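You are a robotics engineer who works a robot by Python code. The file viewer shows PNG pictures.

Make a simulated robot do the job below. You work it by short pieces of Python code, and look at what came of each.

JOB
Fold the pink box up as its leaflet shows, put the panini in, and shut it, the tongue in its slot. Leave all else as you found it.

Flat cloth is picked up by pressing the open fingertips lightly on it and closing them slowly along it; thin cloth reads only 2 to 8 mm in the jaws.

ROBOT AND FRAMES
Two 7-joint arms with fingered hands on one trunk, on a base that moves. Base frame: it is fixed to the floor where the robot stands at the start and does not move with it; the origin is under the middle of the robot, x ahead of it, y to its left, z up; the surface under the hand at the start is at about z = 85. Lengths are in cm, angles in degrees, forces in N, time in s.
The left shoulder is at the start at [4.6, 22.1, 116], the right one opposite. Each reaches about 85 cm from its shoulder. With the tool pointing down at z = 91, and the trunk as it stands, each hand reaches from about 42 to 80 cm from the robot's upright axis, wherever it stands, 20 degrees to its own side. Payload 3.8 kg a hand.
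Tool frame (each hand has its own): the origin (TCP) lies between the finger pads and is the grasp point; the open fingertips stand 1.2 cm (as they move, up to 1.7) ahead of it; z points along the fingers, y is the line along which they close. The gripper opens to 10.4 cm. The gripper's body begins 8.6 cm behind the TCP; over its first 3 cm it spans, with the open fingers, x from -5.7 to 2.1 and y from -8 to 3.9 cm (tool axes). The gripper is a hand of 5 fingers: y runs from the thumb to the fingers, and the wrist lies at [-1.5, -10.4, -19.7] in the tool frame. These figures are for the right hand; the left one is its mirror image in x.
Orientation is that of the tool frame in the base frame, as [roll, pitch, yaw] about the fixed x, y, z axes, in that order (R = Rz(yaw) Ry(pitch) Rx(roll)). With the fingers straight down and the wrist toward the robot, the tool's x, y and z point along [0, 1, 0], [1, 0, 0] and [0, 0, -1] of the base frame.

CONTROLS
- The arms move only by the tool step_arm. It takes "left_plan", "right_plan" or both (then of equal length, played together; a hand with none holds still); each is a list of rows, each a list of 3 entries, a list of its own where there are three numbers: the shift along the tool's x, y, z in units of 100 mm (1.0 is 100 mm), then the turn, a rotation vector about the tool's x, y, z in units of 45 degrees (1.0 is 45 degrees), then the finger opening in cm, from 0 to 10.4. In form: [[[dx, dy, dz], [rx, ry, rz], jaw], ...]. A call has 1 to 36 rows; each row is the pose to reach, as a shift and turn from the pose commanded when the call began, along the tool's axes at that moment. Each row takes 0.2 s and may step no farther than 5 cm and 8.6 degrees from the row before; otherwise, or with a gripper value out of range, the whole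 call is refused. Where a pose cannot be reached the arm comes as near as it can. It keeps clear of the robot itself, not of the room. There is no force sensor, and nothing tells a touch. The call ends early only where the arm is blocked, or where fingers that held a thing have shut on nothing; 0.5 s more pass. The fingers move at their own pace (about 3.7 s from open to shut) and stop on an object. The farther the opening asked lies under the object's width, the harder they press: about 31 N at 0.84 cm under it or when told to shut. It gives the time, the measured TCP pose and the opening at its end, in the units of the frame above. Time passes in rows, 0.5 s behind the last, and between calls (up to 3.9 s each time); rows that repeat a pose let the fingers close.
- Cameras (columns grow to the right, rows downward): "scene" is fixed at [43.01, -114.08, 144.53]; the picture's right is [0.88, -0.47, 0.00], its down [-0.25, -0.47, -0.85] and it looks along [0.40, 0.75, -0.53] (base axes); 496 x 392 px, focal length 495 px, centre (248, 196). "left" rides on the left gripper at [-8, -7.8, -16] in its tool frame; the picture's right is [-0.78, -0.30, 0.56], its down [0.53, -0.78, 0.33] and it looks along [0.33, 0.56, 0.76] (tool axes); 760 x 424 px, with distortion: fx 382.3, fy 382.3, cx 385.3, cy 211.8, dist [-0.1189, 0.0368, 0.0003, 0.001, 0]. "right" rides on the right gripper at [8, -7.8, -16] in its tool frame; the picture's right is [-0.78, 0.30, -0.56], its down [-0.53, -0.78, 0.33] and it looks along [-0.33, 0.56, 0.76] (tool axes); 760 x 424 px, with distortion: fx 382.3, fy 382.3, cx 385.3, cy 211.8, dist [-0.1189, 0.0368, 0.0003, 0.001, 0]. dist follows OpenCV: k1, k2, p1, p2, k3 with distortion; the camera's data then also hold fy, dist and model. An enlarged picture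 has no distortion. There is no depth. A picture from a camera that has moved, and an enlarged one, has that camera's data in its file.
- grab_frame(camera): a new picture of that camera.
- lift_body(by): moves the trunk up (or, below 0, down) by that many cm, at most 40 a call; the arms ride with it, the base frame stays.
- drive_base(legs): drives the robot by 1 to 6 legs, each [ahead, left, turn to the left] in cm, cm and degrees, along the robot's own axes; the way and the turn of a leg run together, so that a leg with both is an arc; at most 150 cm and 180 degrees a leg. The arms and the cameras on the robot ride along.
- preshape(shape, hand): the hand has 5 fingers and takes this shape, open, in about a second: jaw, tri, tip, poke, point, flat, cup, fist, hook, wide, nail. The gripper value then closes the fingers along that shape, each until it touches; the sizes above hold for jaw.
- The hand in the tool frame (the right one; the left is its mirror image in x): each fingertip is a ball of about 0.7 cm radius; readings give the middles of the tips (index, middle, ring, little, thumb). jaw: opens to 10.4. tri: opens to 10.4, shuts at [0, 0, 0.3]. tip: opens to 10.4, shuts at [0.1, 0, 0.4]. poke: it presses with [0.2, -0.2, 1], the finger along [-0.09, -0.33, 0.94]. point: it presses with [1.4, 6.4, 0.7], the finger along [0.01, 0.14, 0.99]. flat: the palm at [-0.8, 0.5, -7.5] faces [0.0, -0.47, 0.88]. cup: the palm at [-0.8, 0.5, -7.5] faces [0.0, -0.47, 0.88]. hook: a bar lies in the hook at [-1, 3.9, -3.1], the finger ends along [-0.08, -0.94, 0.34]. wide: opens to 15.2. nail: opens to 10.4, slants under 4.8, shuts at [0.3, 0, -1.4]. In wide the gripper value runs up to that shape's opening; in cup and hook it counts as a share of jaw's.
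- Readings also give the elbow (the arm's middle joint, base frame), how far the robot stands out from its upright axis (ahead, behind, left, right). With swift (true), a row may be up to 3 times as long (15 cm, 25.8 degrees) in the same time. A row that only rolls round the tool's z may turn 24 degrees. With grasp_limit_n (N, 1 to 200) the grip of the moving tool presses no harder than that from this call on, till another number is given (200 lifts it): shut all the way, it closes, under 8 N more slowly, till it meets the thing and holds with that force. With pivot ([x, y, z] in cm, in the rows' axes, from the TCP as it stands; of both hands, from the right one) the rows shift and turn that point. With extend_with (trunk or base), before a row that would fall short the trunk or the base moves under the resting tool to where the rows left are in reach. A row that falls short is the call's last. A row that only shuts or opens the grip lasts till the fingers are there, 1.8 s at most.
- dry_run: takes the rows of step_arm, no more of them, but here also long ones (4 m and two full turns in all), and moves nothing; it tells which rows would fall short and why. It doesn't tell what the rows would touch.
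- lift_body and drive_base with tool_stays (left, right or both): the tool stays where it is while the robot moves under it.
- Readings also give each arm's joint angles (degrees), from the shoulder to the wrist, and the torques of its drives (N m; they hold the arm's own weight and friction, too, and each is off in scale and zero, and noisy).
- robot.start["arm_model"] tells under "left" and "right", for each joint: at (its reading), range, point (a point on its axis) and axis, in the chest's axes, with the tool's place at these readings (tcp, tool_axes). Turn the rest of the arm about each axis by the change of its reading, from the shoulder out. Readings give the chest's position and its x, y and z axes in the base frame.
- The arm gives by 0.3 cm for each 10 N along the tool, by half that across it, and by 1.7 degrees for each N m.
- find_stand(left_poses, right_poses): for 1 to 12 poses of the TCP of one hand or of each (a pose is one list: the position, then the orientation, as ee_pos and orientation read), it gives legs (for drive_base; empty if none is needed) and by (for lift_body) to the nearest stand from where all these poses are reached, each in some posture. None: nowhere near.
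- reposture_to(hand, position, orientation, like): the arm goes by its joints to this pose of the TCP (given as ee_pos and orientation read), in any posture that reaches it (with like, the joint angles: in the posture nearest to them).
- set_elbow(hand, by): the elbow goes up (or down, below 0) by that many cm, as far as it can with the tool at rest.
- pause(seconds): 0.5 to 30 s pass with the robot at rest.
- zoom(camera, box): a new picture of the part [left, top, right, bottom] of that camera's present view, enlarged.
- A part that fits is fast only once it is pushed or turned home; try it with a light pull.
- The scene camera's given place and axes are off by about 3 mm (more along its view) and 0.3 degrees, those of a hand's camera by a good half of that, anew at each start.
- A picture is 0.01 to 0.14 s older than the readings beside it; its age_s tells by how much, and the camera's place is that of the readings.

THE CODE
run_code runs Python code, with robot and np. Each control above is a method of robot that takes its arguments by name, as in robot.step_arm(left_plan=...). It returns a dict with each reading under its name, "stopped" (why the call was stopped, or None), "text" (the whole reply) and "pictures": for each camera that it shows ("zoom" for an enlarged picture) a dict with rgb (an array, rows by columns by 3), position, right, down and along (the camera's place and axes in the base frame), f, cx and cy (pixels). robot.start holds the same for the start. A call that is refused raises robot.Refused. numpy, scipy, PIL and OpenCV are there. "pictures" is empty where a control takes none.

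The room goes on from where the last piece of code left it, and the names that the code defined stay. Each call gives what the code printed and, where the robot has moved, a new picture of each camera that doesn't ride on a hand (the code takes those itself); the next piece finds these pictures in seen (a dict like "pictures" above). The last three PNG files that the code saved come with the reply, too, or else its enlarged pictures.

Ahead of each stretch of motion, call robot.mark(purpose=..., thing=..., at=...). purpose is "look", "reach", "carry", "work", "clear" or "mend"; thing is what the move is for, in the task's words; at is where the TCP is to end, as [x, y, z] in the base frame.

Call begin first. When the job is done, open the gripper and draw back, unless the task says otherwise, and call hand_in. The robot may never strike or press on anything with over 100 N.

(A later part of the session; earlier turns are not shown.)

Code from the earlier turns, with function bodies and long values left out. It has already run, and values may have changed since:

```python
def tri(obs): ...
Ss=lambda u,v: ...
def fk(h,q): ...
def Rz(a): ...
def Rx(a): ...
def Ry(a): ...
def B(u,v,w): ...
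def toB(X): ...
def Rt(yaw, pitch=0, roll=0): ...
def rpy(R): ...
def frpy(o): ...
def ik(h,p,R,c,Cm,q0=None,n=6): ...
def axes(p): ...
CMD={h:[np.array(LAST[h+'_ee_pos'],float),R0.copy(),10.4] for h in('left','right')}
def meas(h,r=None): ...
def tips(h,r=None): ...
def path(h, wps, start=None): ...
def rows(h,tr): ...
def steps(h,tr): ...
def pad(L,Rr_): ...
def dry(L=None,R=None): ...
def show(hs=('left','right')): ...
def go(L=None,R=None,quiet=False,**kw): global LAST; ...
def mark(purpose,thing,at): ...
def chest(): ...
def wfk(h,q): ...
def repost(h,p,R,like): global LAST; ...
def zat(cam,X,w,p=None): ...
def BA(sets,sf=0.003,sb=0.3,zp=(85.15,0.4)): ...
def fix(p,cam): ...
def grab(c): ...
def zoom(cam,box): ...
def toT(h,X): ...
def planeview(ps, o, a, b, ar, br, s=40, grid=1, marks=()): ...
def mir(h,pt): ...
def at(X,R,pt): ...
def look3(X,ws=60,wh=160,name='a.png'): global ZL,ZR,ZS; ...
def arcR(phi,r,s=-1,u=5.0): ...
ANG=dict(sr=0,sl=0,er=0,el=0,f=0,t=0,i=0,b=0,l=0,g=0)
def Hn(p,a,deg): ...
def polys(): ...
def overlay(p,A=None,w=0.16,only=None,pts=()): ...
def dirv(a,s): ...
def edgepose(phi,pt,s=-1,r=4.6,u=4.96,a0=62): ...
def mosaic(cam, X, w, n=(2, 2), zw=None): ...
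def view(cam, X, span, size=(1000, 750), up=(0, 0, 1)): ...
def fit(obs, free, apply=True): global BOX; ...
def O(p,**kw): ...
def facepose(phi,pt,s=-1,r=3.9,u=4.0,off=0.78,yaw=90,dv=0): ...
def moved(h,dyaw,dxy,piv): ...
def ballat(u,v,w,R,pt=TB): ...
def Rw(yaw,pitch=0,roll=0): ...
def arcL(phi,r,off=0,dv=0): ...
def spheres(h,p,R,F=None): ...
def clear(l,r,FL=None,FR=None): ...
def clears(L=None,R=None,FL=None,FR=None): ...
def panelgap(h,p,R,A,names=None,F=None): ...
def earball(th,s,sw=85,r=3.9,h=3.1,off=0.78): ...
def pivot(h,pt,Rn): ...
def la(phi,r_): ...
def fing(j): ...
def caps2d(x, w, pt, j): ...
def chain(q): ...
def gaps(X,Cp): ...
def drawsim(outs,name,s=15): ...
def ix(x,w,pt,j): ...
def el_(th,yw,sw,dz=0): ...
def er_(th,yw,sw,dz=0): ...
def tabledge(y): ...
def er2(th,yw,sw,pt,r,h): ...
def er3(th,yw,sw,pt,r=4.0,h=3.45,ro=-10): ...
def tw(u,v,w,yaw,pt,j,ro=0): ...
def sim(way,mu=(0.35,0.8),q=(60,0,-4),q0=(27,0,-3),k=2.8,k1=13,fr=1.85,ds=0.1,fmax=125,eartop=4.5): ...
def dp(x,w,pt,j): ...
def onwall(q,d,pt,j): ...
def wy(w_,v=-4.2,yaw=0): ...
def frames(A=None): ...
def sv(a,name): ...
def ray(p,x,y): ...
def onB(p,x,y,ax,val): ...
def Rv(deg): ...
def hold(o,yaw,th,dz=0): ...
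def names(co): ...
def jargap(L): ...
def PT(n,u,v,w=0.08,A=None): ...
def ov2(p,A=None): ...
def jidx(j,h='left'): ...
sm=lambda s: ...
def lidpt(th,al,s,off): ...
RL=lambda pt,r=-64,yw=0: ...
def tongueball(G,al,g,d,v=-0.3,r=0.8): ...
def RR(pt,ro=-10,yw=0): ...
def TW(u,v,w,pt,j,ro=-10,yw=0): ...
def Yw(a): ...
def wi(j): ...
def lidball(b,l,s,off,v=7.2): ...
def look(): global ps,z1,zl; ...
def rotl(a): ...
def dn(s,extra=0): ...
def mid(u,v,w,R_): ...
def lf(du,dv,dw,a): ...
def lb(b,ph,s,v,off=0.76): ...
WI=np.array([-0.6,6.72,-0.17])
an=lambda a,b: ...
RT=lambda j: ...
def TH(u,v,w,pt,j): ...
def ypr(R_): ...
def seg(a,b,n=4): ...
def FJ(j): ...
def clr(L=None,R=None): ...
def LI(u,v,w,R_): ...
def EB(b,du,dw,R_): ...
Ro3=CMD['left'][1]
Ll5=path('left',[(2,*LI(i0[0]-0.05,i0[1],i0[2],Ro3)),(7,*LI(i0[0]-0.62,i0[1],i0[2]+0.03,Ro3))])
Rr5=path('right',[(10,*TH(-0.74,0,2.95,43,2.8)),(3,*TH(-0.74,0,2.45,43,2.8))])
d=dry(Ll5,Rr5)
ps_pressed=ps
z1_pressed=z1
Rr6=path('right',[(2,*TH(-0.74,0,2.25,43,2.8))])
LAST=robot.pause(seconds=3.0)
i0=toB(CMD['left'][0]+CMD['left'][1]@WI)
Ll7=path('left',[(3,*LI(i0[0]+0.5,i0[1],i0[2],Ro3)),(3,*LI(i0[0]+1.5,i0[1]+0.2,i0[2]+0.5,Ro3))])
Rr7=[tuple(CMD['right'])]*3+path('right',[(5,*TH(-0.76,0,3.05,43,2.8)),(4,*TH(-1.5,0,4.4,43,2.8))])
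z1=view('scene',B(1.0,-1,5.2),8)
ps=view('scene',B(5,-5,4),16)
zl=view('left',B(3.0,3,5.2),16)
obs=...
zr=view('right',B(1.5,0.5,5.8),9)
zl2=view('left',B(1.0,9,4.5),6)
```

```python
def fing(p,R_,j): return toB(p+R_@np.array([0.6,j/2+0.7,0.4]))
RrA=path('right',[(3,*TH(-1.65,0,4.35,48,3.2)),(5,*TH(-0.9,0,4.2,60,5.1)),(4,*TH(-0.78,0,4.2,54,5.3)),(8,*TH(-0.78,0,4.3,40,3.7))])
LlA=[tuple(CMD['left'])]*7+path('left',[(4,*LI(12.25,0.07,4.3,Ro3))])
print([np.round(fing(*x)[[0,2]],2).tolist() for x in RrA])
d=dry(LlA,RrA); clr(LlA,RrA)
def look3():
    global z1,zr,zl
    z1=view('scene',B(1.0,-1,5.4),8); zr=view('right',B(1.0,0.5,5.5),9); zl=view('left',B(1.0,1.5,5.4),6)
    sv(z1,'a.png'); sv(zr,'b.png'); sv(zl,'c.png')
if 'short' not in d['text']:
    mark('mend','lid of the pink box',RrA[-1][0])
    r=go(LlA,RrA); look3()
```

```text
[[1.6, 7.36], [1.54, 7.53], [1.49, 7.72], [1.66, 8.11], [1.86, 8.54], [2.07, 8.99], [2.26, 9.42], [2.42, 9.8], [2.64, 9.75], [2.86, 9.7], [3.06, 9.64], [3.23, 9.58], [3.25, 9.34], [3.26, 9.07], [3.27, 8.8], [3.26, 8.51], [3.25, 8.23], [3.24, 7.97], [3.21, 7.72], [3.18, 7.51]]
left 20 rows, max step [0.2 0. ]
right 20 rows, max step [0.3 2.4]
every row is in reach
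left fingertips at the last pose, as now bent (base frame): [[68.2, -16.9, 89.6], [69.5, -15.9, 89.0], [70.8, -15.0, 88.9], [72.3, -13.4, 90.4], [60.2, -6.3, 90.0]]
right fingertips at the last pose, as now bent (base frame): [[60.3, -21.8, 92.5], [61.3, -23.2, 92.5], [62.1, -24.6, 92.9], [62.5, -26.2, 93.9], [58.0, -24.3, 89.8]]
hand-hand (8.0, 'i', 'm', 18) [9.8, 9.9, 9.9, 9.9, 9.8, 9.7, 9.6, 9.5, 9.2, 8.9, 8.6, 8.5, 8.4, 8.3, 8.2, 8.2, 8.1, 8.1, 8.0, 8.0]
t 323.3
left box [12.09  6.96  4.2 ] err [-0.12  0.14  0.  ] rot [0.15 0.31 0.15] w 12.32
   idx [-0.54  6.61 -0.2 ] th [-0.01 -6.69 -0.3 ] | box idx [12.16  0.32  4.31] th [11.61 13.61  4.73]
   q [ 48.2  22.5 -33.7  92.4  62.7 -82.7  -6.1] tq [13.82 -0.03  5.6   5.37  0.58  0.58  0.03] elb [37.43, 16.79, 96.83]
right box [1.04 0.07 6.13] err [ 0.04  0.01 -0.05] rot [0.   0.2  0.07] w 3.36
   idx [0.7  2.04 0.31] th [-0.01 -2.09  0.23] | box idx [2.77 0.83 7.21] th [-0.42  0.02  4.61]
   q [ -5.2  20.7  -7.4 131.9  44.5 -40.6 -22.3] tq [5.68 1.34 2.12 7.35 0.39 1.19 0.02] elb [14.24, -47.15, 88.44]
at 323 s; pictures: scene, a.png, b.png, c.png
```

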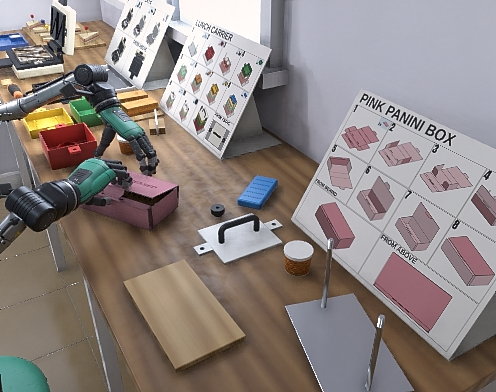

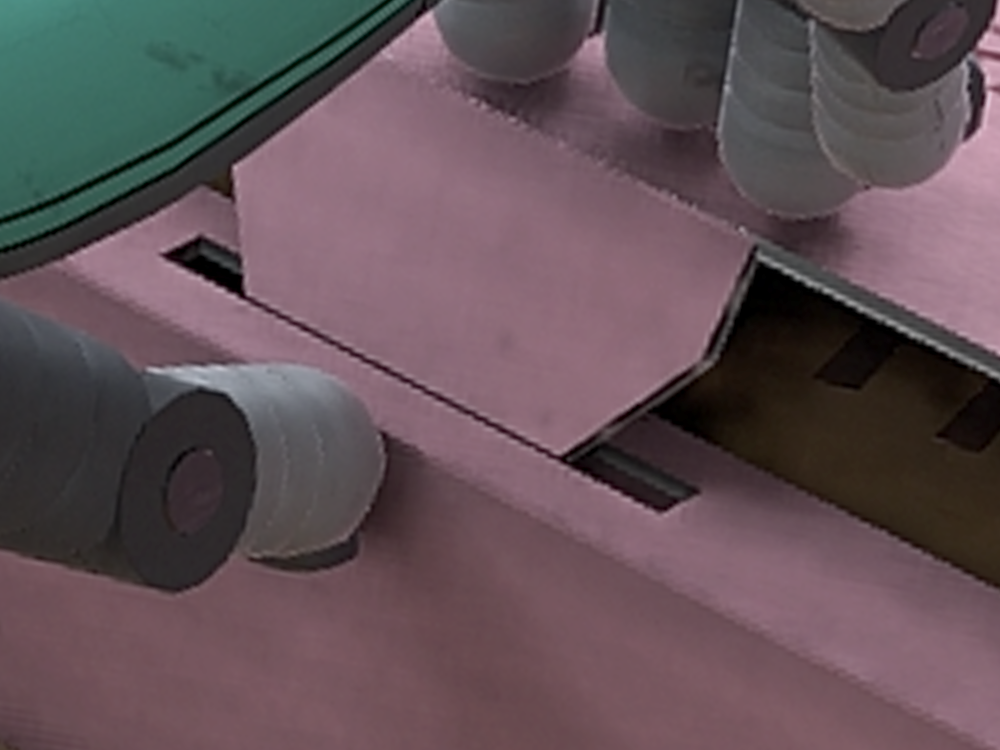

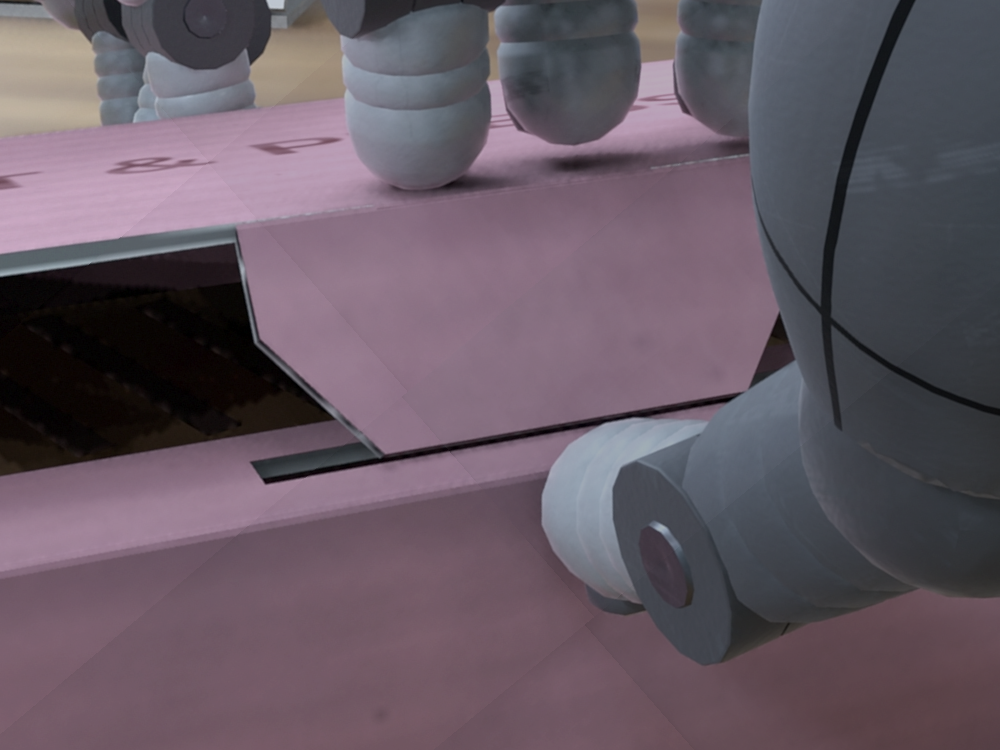

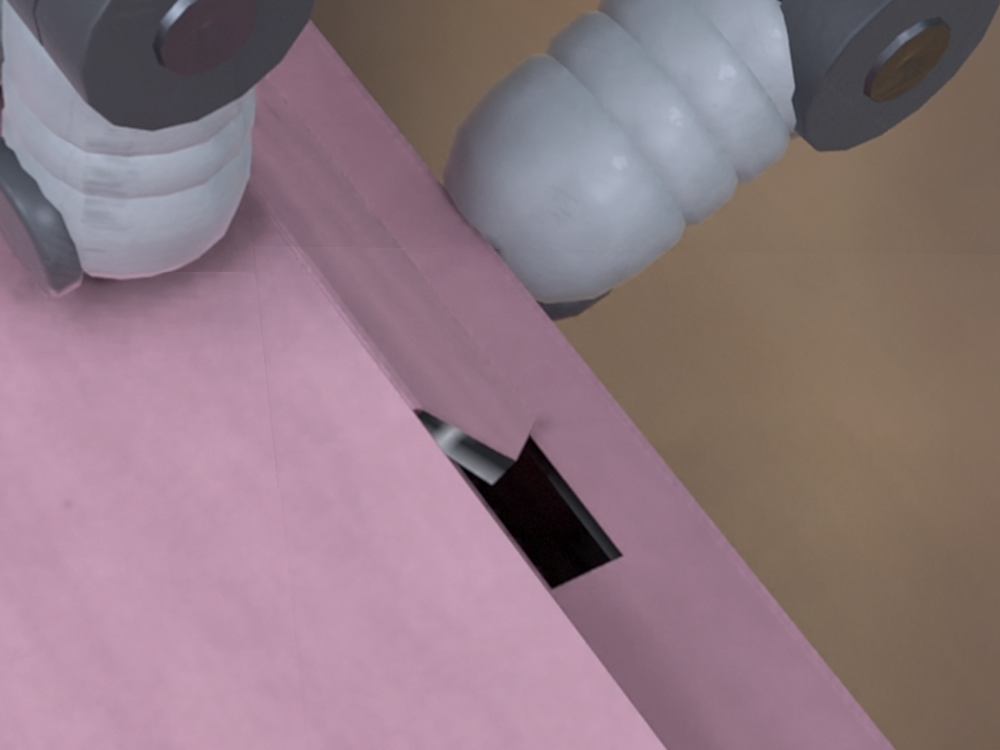

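```python
def fresh():
    global LAST
    r=robot.grab_frame(camera='left')
    if 'right_fingertips' in r: LAST=r
    else: print(list(r))
    show()
fresh()
def rel(pic,sf,pts,sg):
    # side sg=-1 right end, +1 left end ; v offset chosen so that the slot corner is at w=4.9
    S=onB(pic,*sf,2,4.9); dv=S[1]-sg*2.87
    print('slot f',S,{k:np.round((onB(pic,x,y,1,sg*v+dv)-S)[[0,2]],2).tolist() for k,(x,y,v) in pts.items()})
rel(z1,(662,512),dict(tip=(558,457,1.79),sh=(701,359,2.68),root=(752,247,2.68),sr=(701,491,2.87)),-1)
rel(zr,(264,484),dict(tip=(385,456,1.79),sh=(260,339,2.68),root=(238,227,2.68),sr=(249,462,2.87)),1)
rel(zl,(622,555),dict(tip=(533,425,1.79),sh=(516,461,2.68),root=(424,409,2.68),sr=(553,588,2.87)),1)
```

```text
['stopped', 'text', 'taken', 'pictures']
left box [12.09  6.96  4.2 ] err [-0.12  0.14  0.  ] rot [0.15 0.31 0.15] w 12.32
   idx [-0.54  6.61 -0.2 ] th [-0.01 -6.69 -0.3 ] | box idx [12.16  0.32  4.31] th [11.61 13.61  4.73]
   q [ 48.2  22.5 -33.7  92.4  62.7 -82.7  -6.1] tq [13.82 -0.03  5.6   5.37  0.58  0.58  0.03] elb [37.43, 16.79, 96.83]
right box [1.04 0.07 6.13] err [ 0.04  0.01 -0.05] rot [0.   0.2  0.07] w 3.36
   idx [0.7  2.04 0.31] th [-0.01 -2.09  0.23] | box idx [2.77 0.83 7.21] th [-0.42  0.02  4.61]
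   q [ -5.2  20.7  -7.4 131.9  44.5 -40.6 -22.3] tq [5.68 1.34 2.12 7.35 0.39 1.19 0.02] elb [14.24, -47.15, 88.44]
slot f [ 0.99 -2.82  4.9 ] {'tip': [-0.08, 0.09], 'sh': [0.63, 1.07], 'root': [1.2, 1.86], 'sr': [0.44, 0.0]}
slot f [0.87 2.77 4.9 ] {'tip': [-0.11, 0.12], 'sh': [0.59, 1.11], 'root': [1.13, 1.97], 'sr': [0.46, 0.0]}
slot f [0.88 2.71 4.9 ] {'tip': [-0.04, 0.07], 'sh': [0.62, 1.08], 'root': [1.21, 1.9], 'sr': [0.48, 0.0]}
at 323 s; pictures: none, as the robot has not moved
```

```python
print(toB(tri([(zr,420,120),(z1,513,5)])[0]),toB(tri([(z1,290,458),(zl,565,180)])[0]))
zr_old=zr
look3()
```

```text
[2.75 0.6  7.43] [-0.46 -0.1   4.87]
at 323 s; pictures: a.png, b.png, c.png
```

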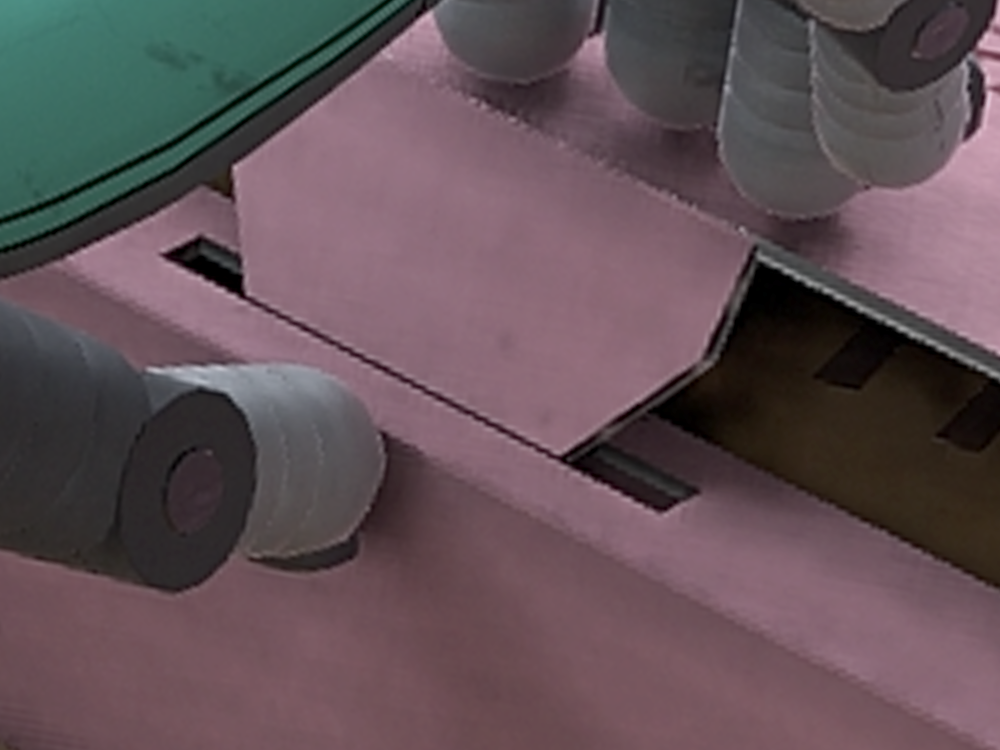

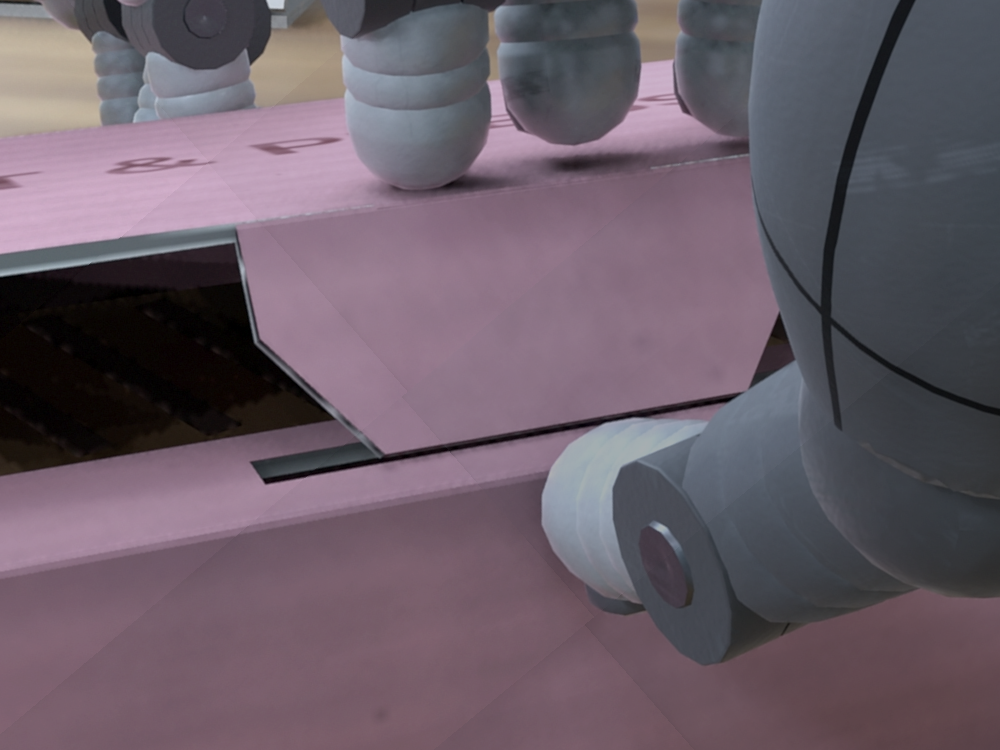

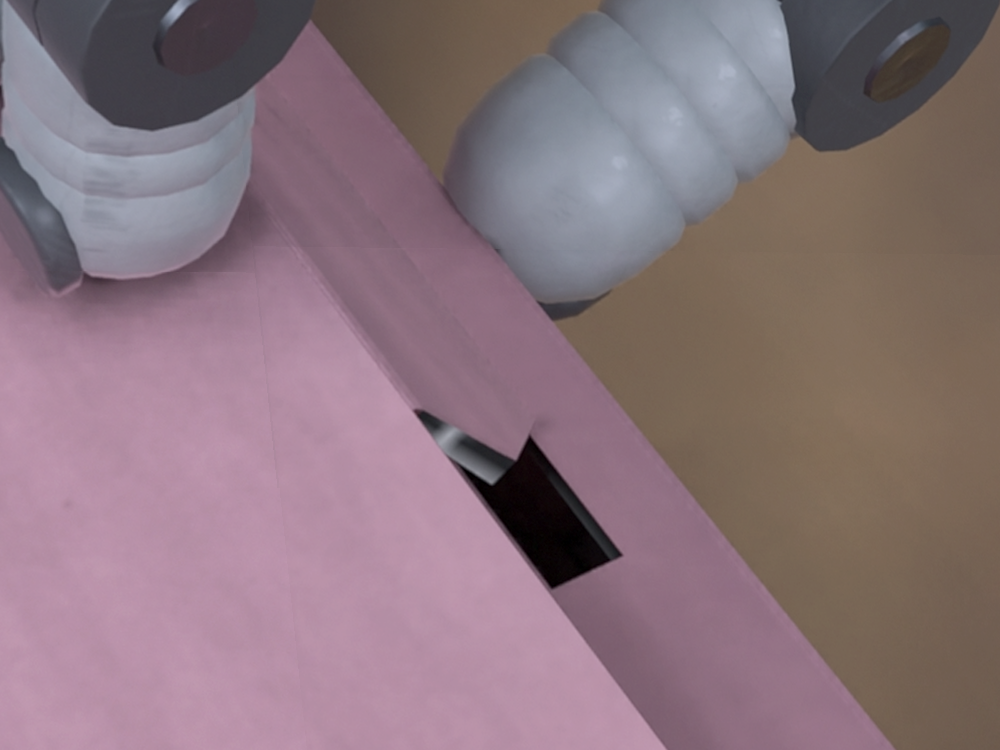

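```python
def FP(ut,wt,wf,j):
    # thumb at (ut,wt); pitch such that the index ball is at height wf
    pt=np.degrees(np.arcsin((wf-wt+0.07)/(j+1.42))); return TH(ut,0,wt,pt,j)
RrB=path('right',[(1,*TH(-0.9,0,4.2,40,4.0)),(4,*FP(-0.52,4.15,7.4,4.0)),(5,*FP(-0.5,4.0,6.7,4.0))])
LlB=path('left',[(3,*LI(12.62,0.07,4.3,Ro3))])
print([np.round(fing(*x)[[0,2]],2).tolist() for x in RrB])
d=dry(LlB,RrB); clr(LlB,RrB)
if 'short' not in d['text']:
    mark('work','tongue of the pink box',RrB[-1][0])
    r=go(LlB,RrB); look3()
```

```text
[[3.29, 7.61], [3.39, 7.56], [3.53, 7.51], [3.68, 7.45], [3.8, 7.39], [3.89, 7.26], [3.98, 7.1], [4.06, 6.95], [4.13, 6.8], [4.19, 6.68]]
left 10 rows, max step [0.2 0. ]
right 10 rows, max step [0.1 1.4]
every row is in reach
left fingertips at the last pose, as now bent (base frame): [[68.5, -16.7, 89.6], [69.8, -15.7, 89.0], [71.1, -14.8, 88.9], [72.6, -13.2, 90.4], [60.5, -6.1, 90.0]]
right fingertips at the last pose, as now bent (base frame): [[60.9, -21.4, 91.8], [62.2, -22.6, 91.9], [62.7, -24.2, 92.0], [63.3, -25.6, 93.1], [58.4, -24.0, 89.7]]
hand-hand (7.2, 'i', 'm', 8) [8.0, 8.0, 8.0, 7.8, 7.7, 7.6, 7.5, 7.4, 7.2, 7.2]
t 325.9
left box [12.65  6.82  4.01] err [ 0.07  0.   -0.19] rot [0.22 0.3  0.06] w 12.34
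   idx [-0.54  6.61 -0.2 ] th [-0.01 -6.69 -0.3 ] | box idx [12.74  0.19  4.1 ] th [12.16 13.48  4.55]
   q [ 48.5  22.4 -33.6  91.6  62.9 -82.6  -6.7] tq [14.41  0.14  5.71  5.35  0.6   0.58  0.05] elb [37.38, 16.63, 96.98]
right box [1.76 0.06 5.57] err [ 0.07 -0.02 -0.08] rot [-0.16 -0.05 -0.11] w 3.97
   idx [0.61 2.65 0.34] th [-0.06 -2.7   0.31] | box idx [4.18 0.76 6.64] th [-0.4  -0.08  3.92]
   q [  2.1  19.1  -9.8 131.2  36.6 -54.5 -14.7] tq [ 6.03  1.56  2.23  6.11  0.32  1.12 -0.05] elb [17.73, -46.35, 88.04]
at 326 s; pictures: scene, a.png, b.png, c.png
```

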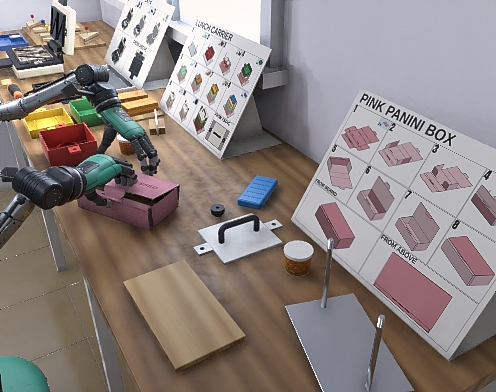

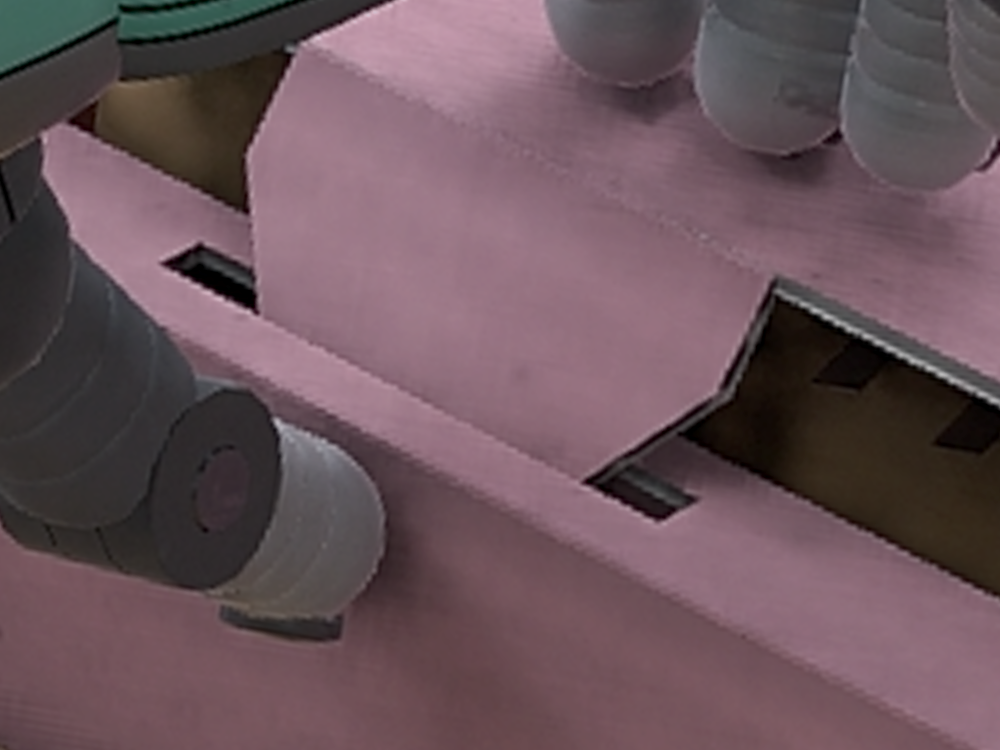

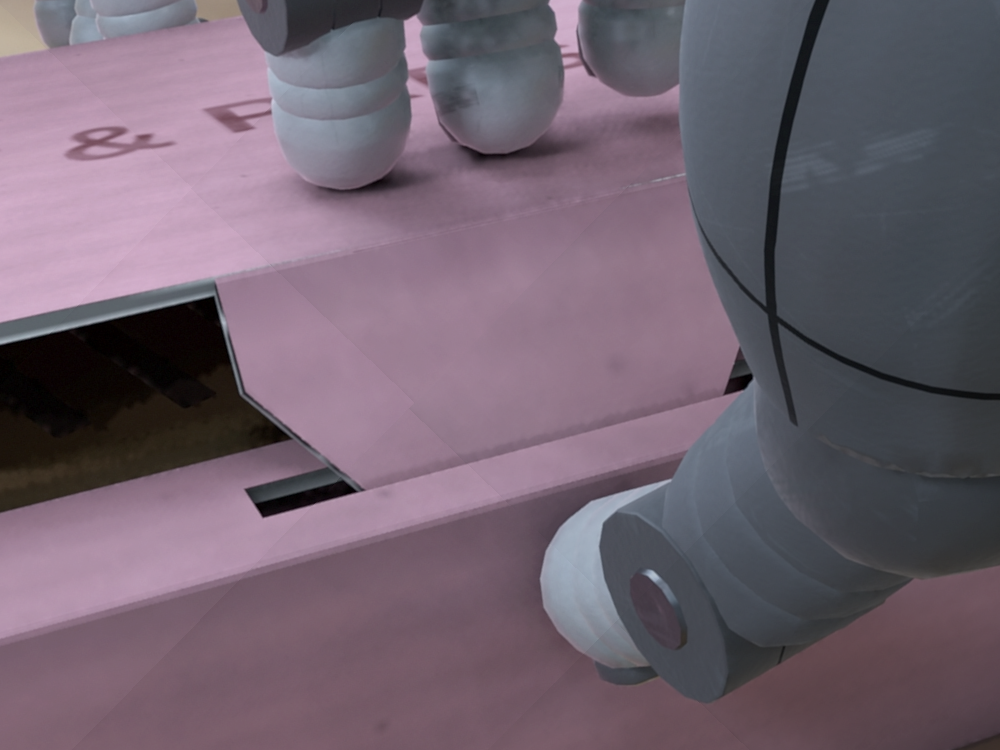

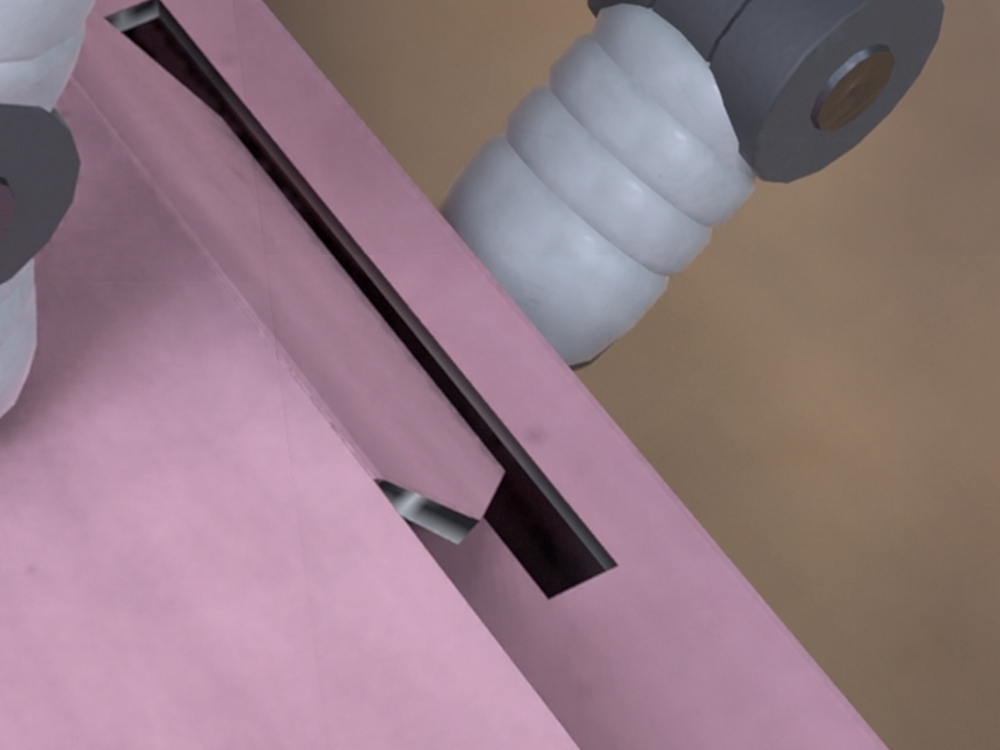

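```python
rel(z1,(659,521),dict(sh=(720,390,2.68),root=(777,278,2.68),sr=(698,499,2.87)),-1)
RrC=path('right',[(3,*FP(-0.5,3.85,6.33,4.0)),(1,None,None,None),(4,*FP(-0.5,3.9,6.45,4.0)),(6,*FP(-0.5,3.75,5.98,4.0))])
LlC=path('left',[(4,*LI(12.58,0.07,4.3,Ro3)),(4,*LI(12.05,0.07,4.3,Ro3)),(6,*LI(11.6,0.07,4.3,Ro3))])
print([np.round(fing(*x)[[0,2]],2).tolist() for x in RrC])
d=dry(LlC,RrC); clr(LlC,RrC)
if 'short' not in d['text']:
    mark('work','tongue of the pink box',RrC[-1][0])
    r=go(LlC,RrC); look3()
```

```text
slot f [ 0.88 -2.9   4.9 ] {'sh': [0.88, 0.76], 'root': [1.53, 1.52], 'sr': [0.44, 0.01]}
[[4.22, 6.57], [4.27, 6.43], [4.31, 6.31], [4.31, 6.31], [4.3, 6.34], [4.29, 6.37], [4.28, 6.41], [4.27, 6.43], [4.29, 6.37], [4.32, 6.29], [4.35, 6.2], [4.38, 6.11], [4.41, 6.02], [4.43, 5.96]]
left 14 rows, max step [0.2 0. ]
right 14 rows, max step [0.1 0.9]
every row is in reach
left fingertips at the last pose, as now bent (base frame): [[67.7, -17.3, 89.6], [68.9, -16.3, 89.0], [70.3, -15.4, 88.9], [71.8, -13.8, 90.4], [59.6, -6.7, 90.0]]
right fingertips at the last pose, as now bent (base frame): [[61.6, -20.9, 91.3], [62.6, -22.3, 91.3], [63.5, -23.6, 91.6], [64.1, -25.0, 92.8], [58.0, -24.3, 89.1]]
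hand-hand (5.8, 'i', 'm', 12) [7.1, 7.0, 6.9, 6.9, 6.8, 6.7, 6.6, 6.5, 6.3, 6.2, 6.1, 6.0, 5.8, 5.8]
t 329.7
left box [11.46  6.9   4.1 ] err [-0.09  0.08 -0.1 ] rot [0.02 0.3  0.06] w 12.08
   idx [-0.66  6.66 -0.07] th [-0.01 -6.69 -0.3 ] | box idx [11.41  0.21  4.12] th [10.97 13.56  4.62]
   q [ 47.7  22.5 -33.9  93.9  62.3 -82.8  -5. ] tq [13.02  0.31  5.11  5.21  0.67  0.52  0.  ] elb [37.22, 16.65, 96.43]
right box [1.96 0.07 5.15] err [ 0.12 -0.01 -0.03] rot [ 0.11  0.12 -0.02] w 3.71
   idx [0.61 2.65 0.34] th [-0.02 -2.78  0.4 ] | box idx [4.48 0.77 5.96] th [-0.39 -0.03  3.61]
   q [  6.5  18.  -11.3 130.2  33.7 -62.9 -11.6] tq [7.64 1.15 2.07 6.6  0.29 1.04 0.05] elb [19.67, -45.91, 88.18]
at 330 s; pictures: scene, a.png, b.png, c.png
```

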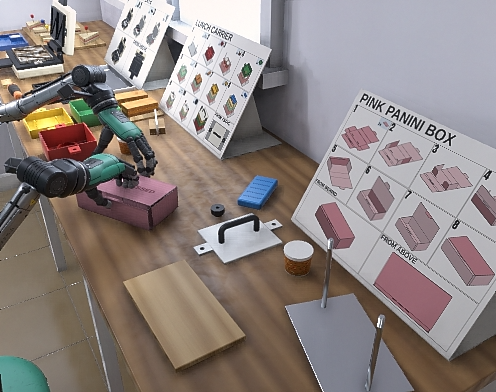

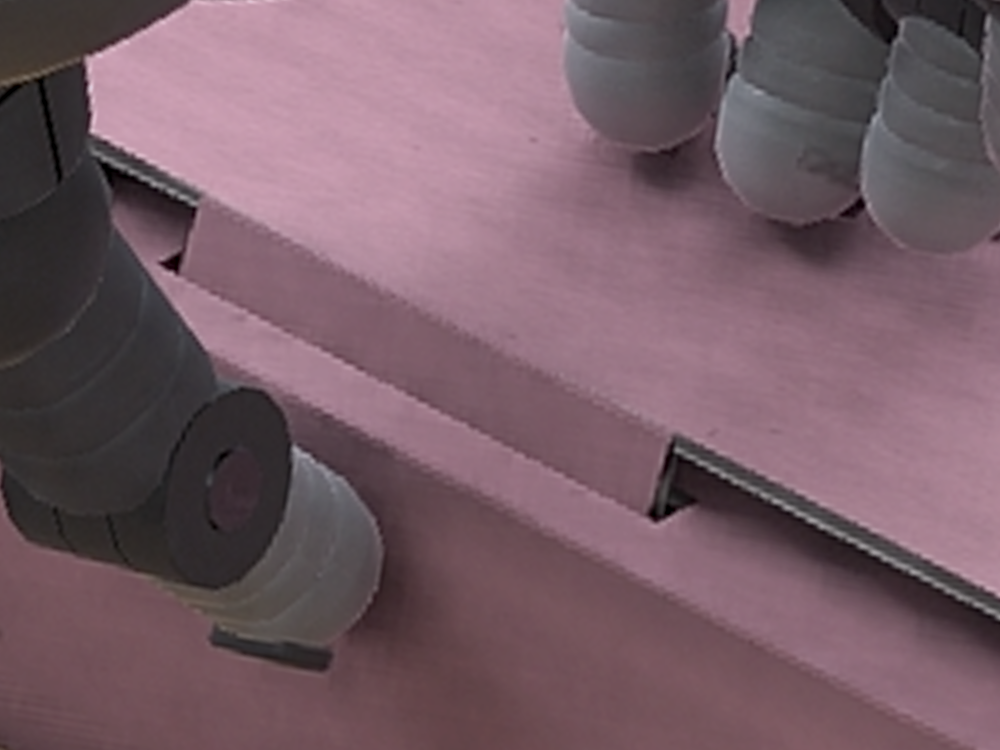

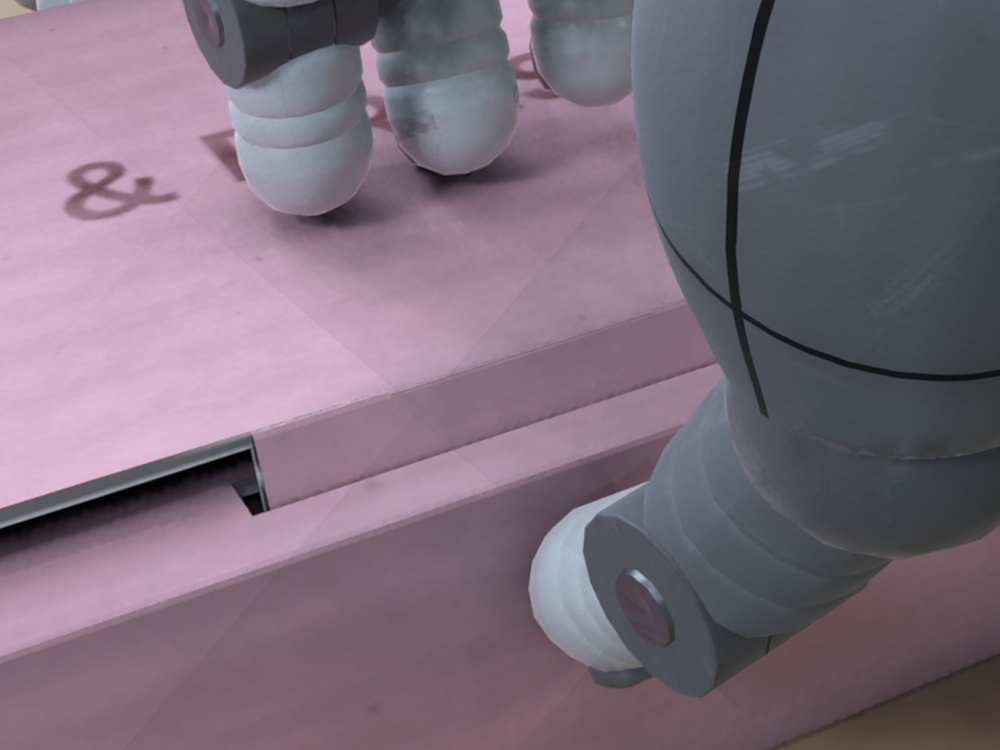

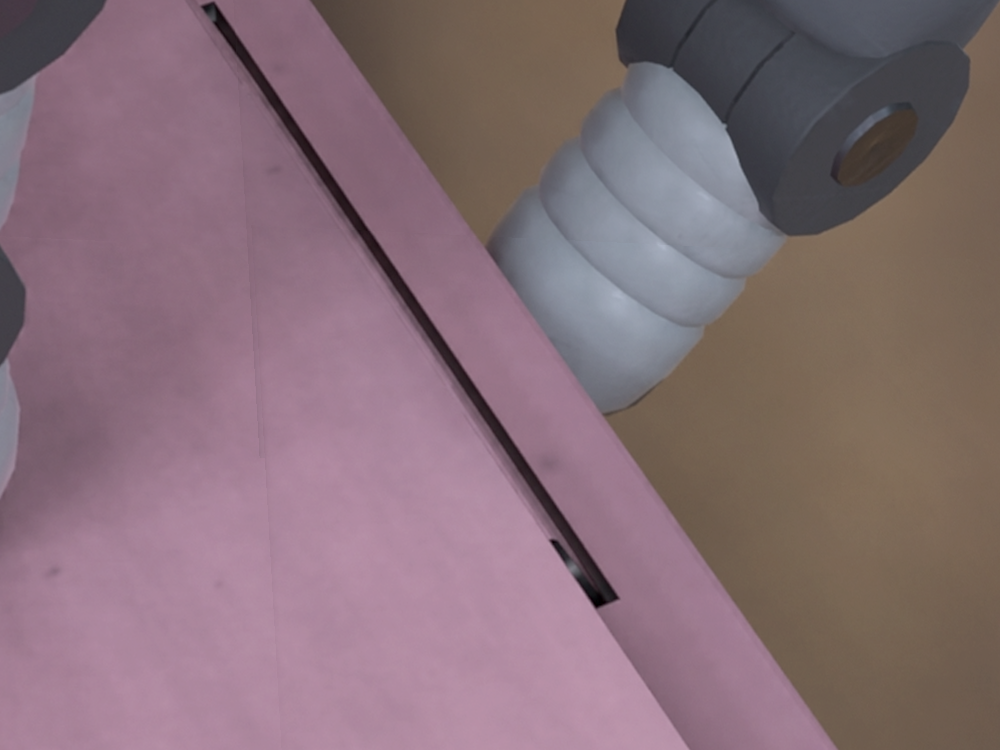

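```python
rel(z1,(656,523),dict(low=(648,515,2.68),root=(674,436,2.68),sr=(696,501,2.87)),-1)
RrD=path('right',[(4,*FP(-0.3,3.75,5.98,4.0)),(4,*FP(-0.3,3.6,5.75,4.0))])
LlD=path('left',[(4,*LI(11.15,0.07,4.3,Ro3))])
d=dry(LlD,RrD); clr(LlD,RrD)
def look3():
    global z1,zr,zl
    z1=view('scene',B(1.0,-2.5,5.0),4); zr=view('right',B(1.0,2.5,5.1),4); zl=view('left',B(1.0,2.2,5.1),4)
    sv(z1,'a.png'); sv(zr,'b.png'); sv(zl,'c.png')
if 'short' not in d['text']:
    mark('work','tongue of the pink box',RrD[-1][0])
    r=go(LlD,RrD); look3()
```

```text
slot f [ 0.84 -2.9   4.9 ] {'low': [0.1, -0.05], 'root': [0.39, 0.56], 'sr': [0.46, 0.01]}
left 8 rows, max step [0.1 0. ]
right 8 rows, max step [0.1 0.2]
every row is in reach
left fingertips at the last pose, as now bent (base frame): [[67.3, -17.6, 89.5], [68.6, -16.6, 89.0], [69.9, -15.6, 88.9], [71.4, -14.0, 90.4], [59.3, -6.9, 90.0]]
right fingertips at the last pose, as now bent (base frame): [[61.8, -20.8, 91.0], [62.8, -22.1, 91.0], [63.7, -23.4, 91.4], [64.3, -24.9, 92.6], [58.1, -24.2, 88.8]]
hand-hand (5.1, 'i', 'm', 3) [5.6, 5.5, 5.3, 5.1, 5.1, 5.1, 5.1, 5.1]
t 332.0
left box [11.11  6.81  4.2 ] err [ 0.01 -0.    0.  ] rot [-0.03  0.3  -0.13] w 12.23
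   idx [-0.58  6.76 -0.16] th [-0.01 -6.69 -0.3 ] | box idx [11.19  0.03  4.28] th [10.6  13.47  4.72]
   q [ 47.2  22.6 -34.   95.   61.9 -82.8  -4.1] tq [13.35 -0.82  4.68  5.49  1.03  0.31  0.02] elb [36.92, 16.59, 96.6]
right box [ 2.04 -0.05  5.11] err [-0.02 -0.13  0.12] rot [ 0.28 -0.01  0.03] w 4.06
   idx [0.61 2.65 0.34] th [-0.05 -2.76  0.3 ] | box idx [4.57 0.65 5.87] th [-0.36 -0.18  3.72]
   q [  7.6  18.1 -11.7 129.7  33.3 -64.4 -10.9] tq [7.03 1.01 1.62 5.5  0.29 0.96 0.06] elb [20.42, -45.86, 87.66]
at 332 s; pictures: scene, a.png, b.png, c.png
```

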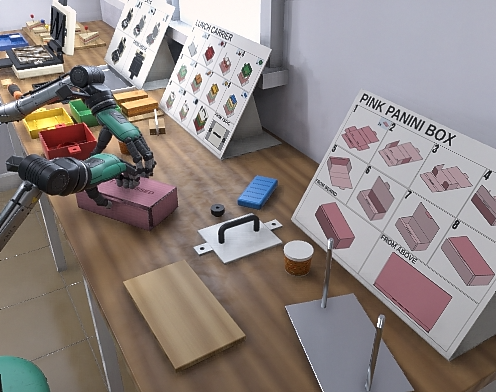

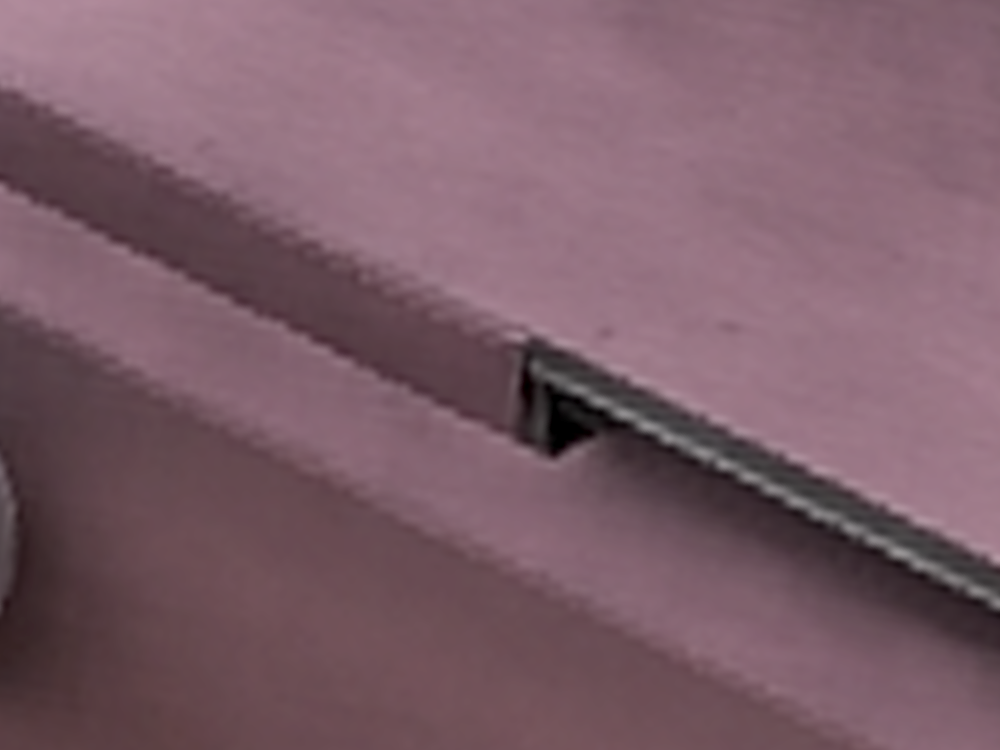

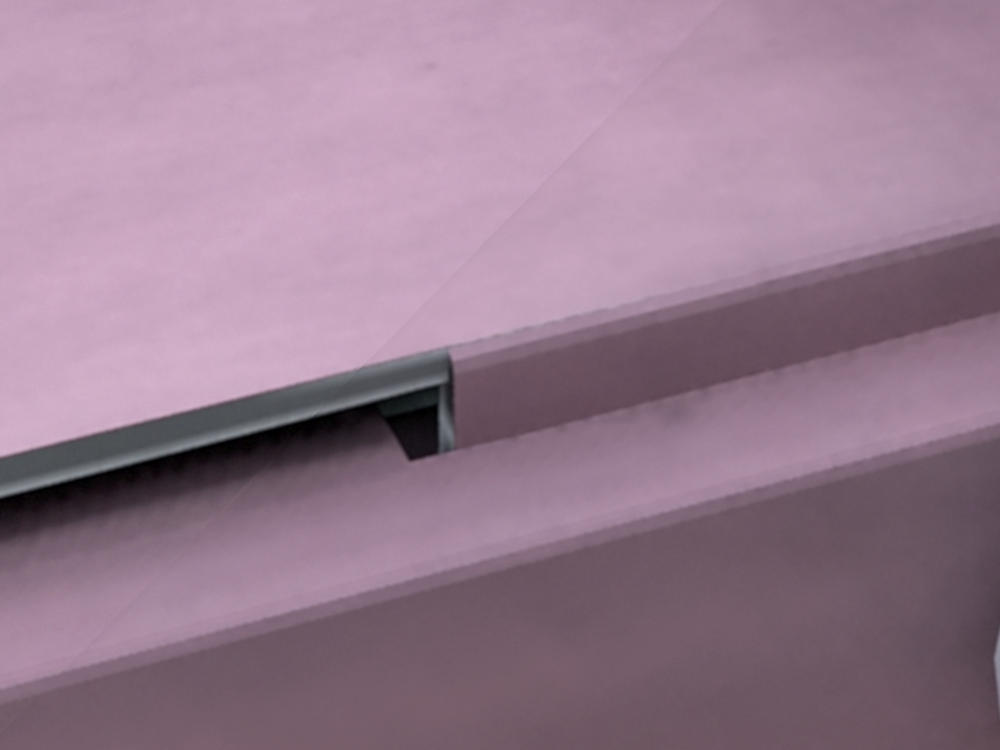

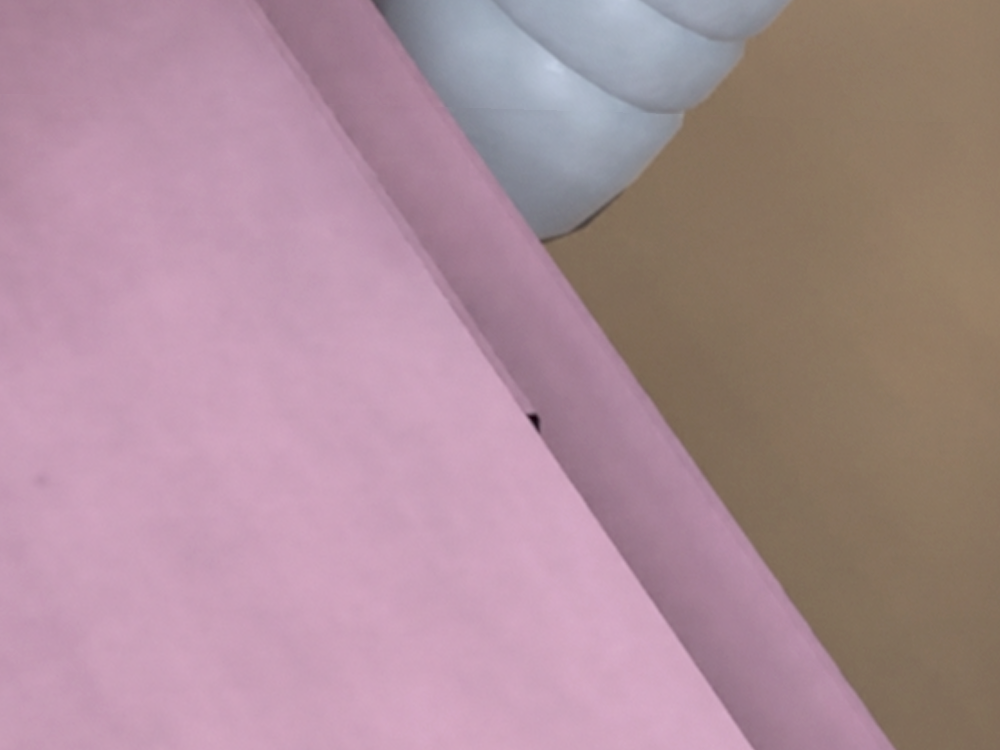

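```python
RrE=path('right',[(4,*FP(-0.27,3.35,5.5,4.0))])
mark('work','tongue of the pink box',RrE[-1][0])
r=go(None,RrE); look3()
```

```text
t 333.4
left box [11.08  6.85  4.24] err [-0.02  0.03  0.04] rot [-0.03  0.3  -0.13] w 12.15
   idx [-0.58  6.76 -0.16] th [-0.01 -6.69 -0.3 ] | box idx [11.16  0.06  4.32] th [10.57 13.5   4.76]
   q [ 47.3  22.6 -34.   94.9  61.8 -82.8  -4. ] tq [13.14 -0.83  4.43  5.99  1.11  0.29  0.01] elb [36.92, 16.59, 96.6]
right box [ 2.03 -0.07  5.1 ] err [-0.05 -0.15  0.36] rot [-0.32 -0.06 -0.11] w 4.03
   idx [0.61 2.65 0.34] th [-0.05 -2.76  0.3 ] | box idx [4.56 0.63 5.89] th [-0.35 -0.21  3.68]
   q [  7.2  18.2 -11.6 129.7  33.5 -63.5 -11.4] tq [ 4.9   2.12  1.55  3.57 -0.15  0.23 -0.06] elb [20.29, -45.59, 88.14]
at 333 s; pictures: scene, a.png, b.png, c.png
```

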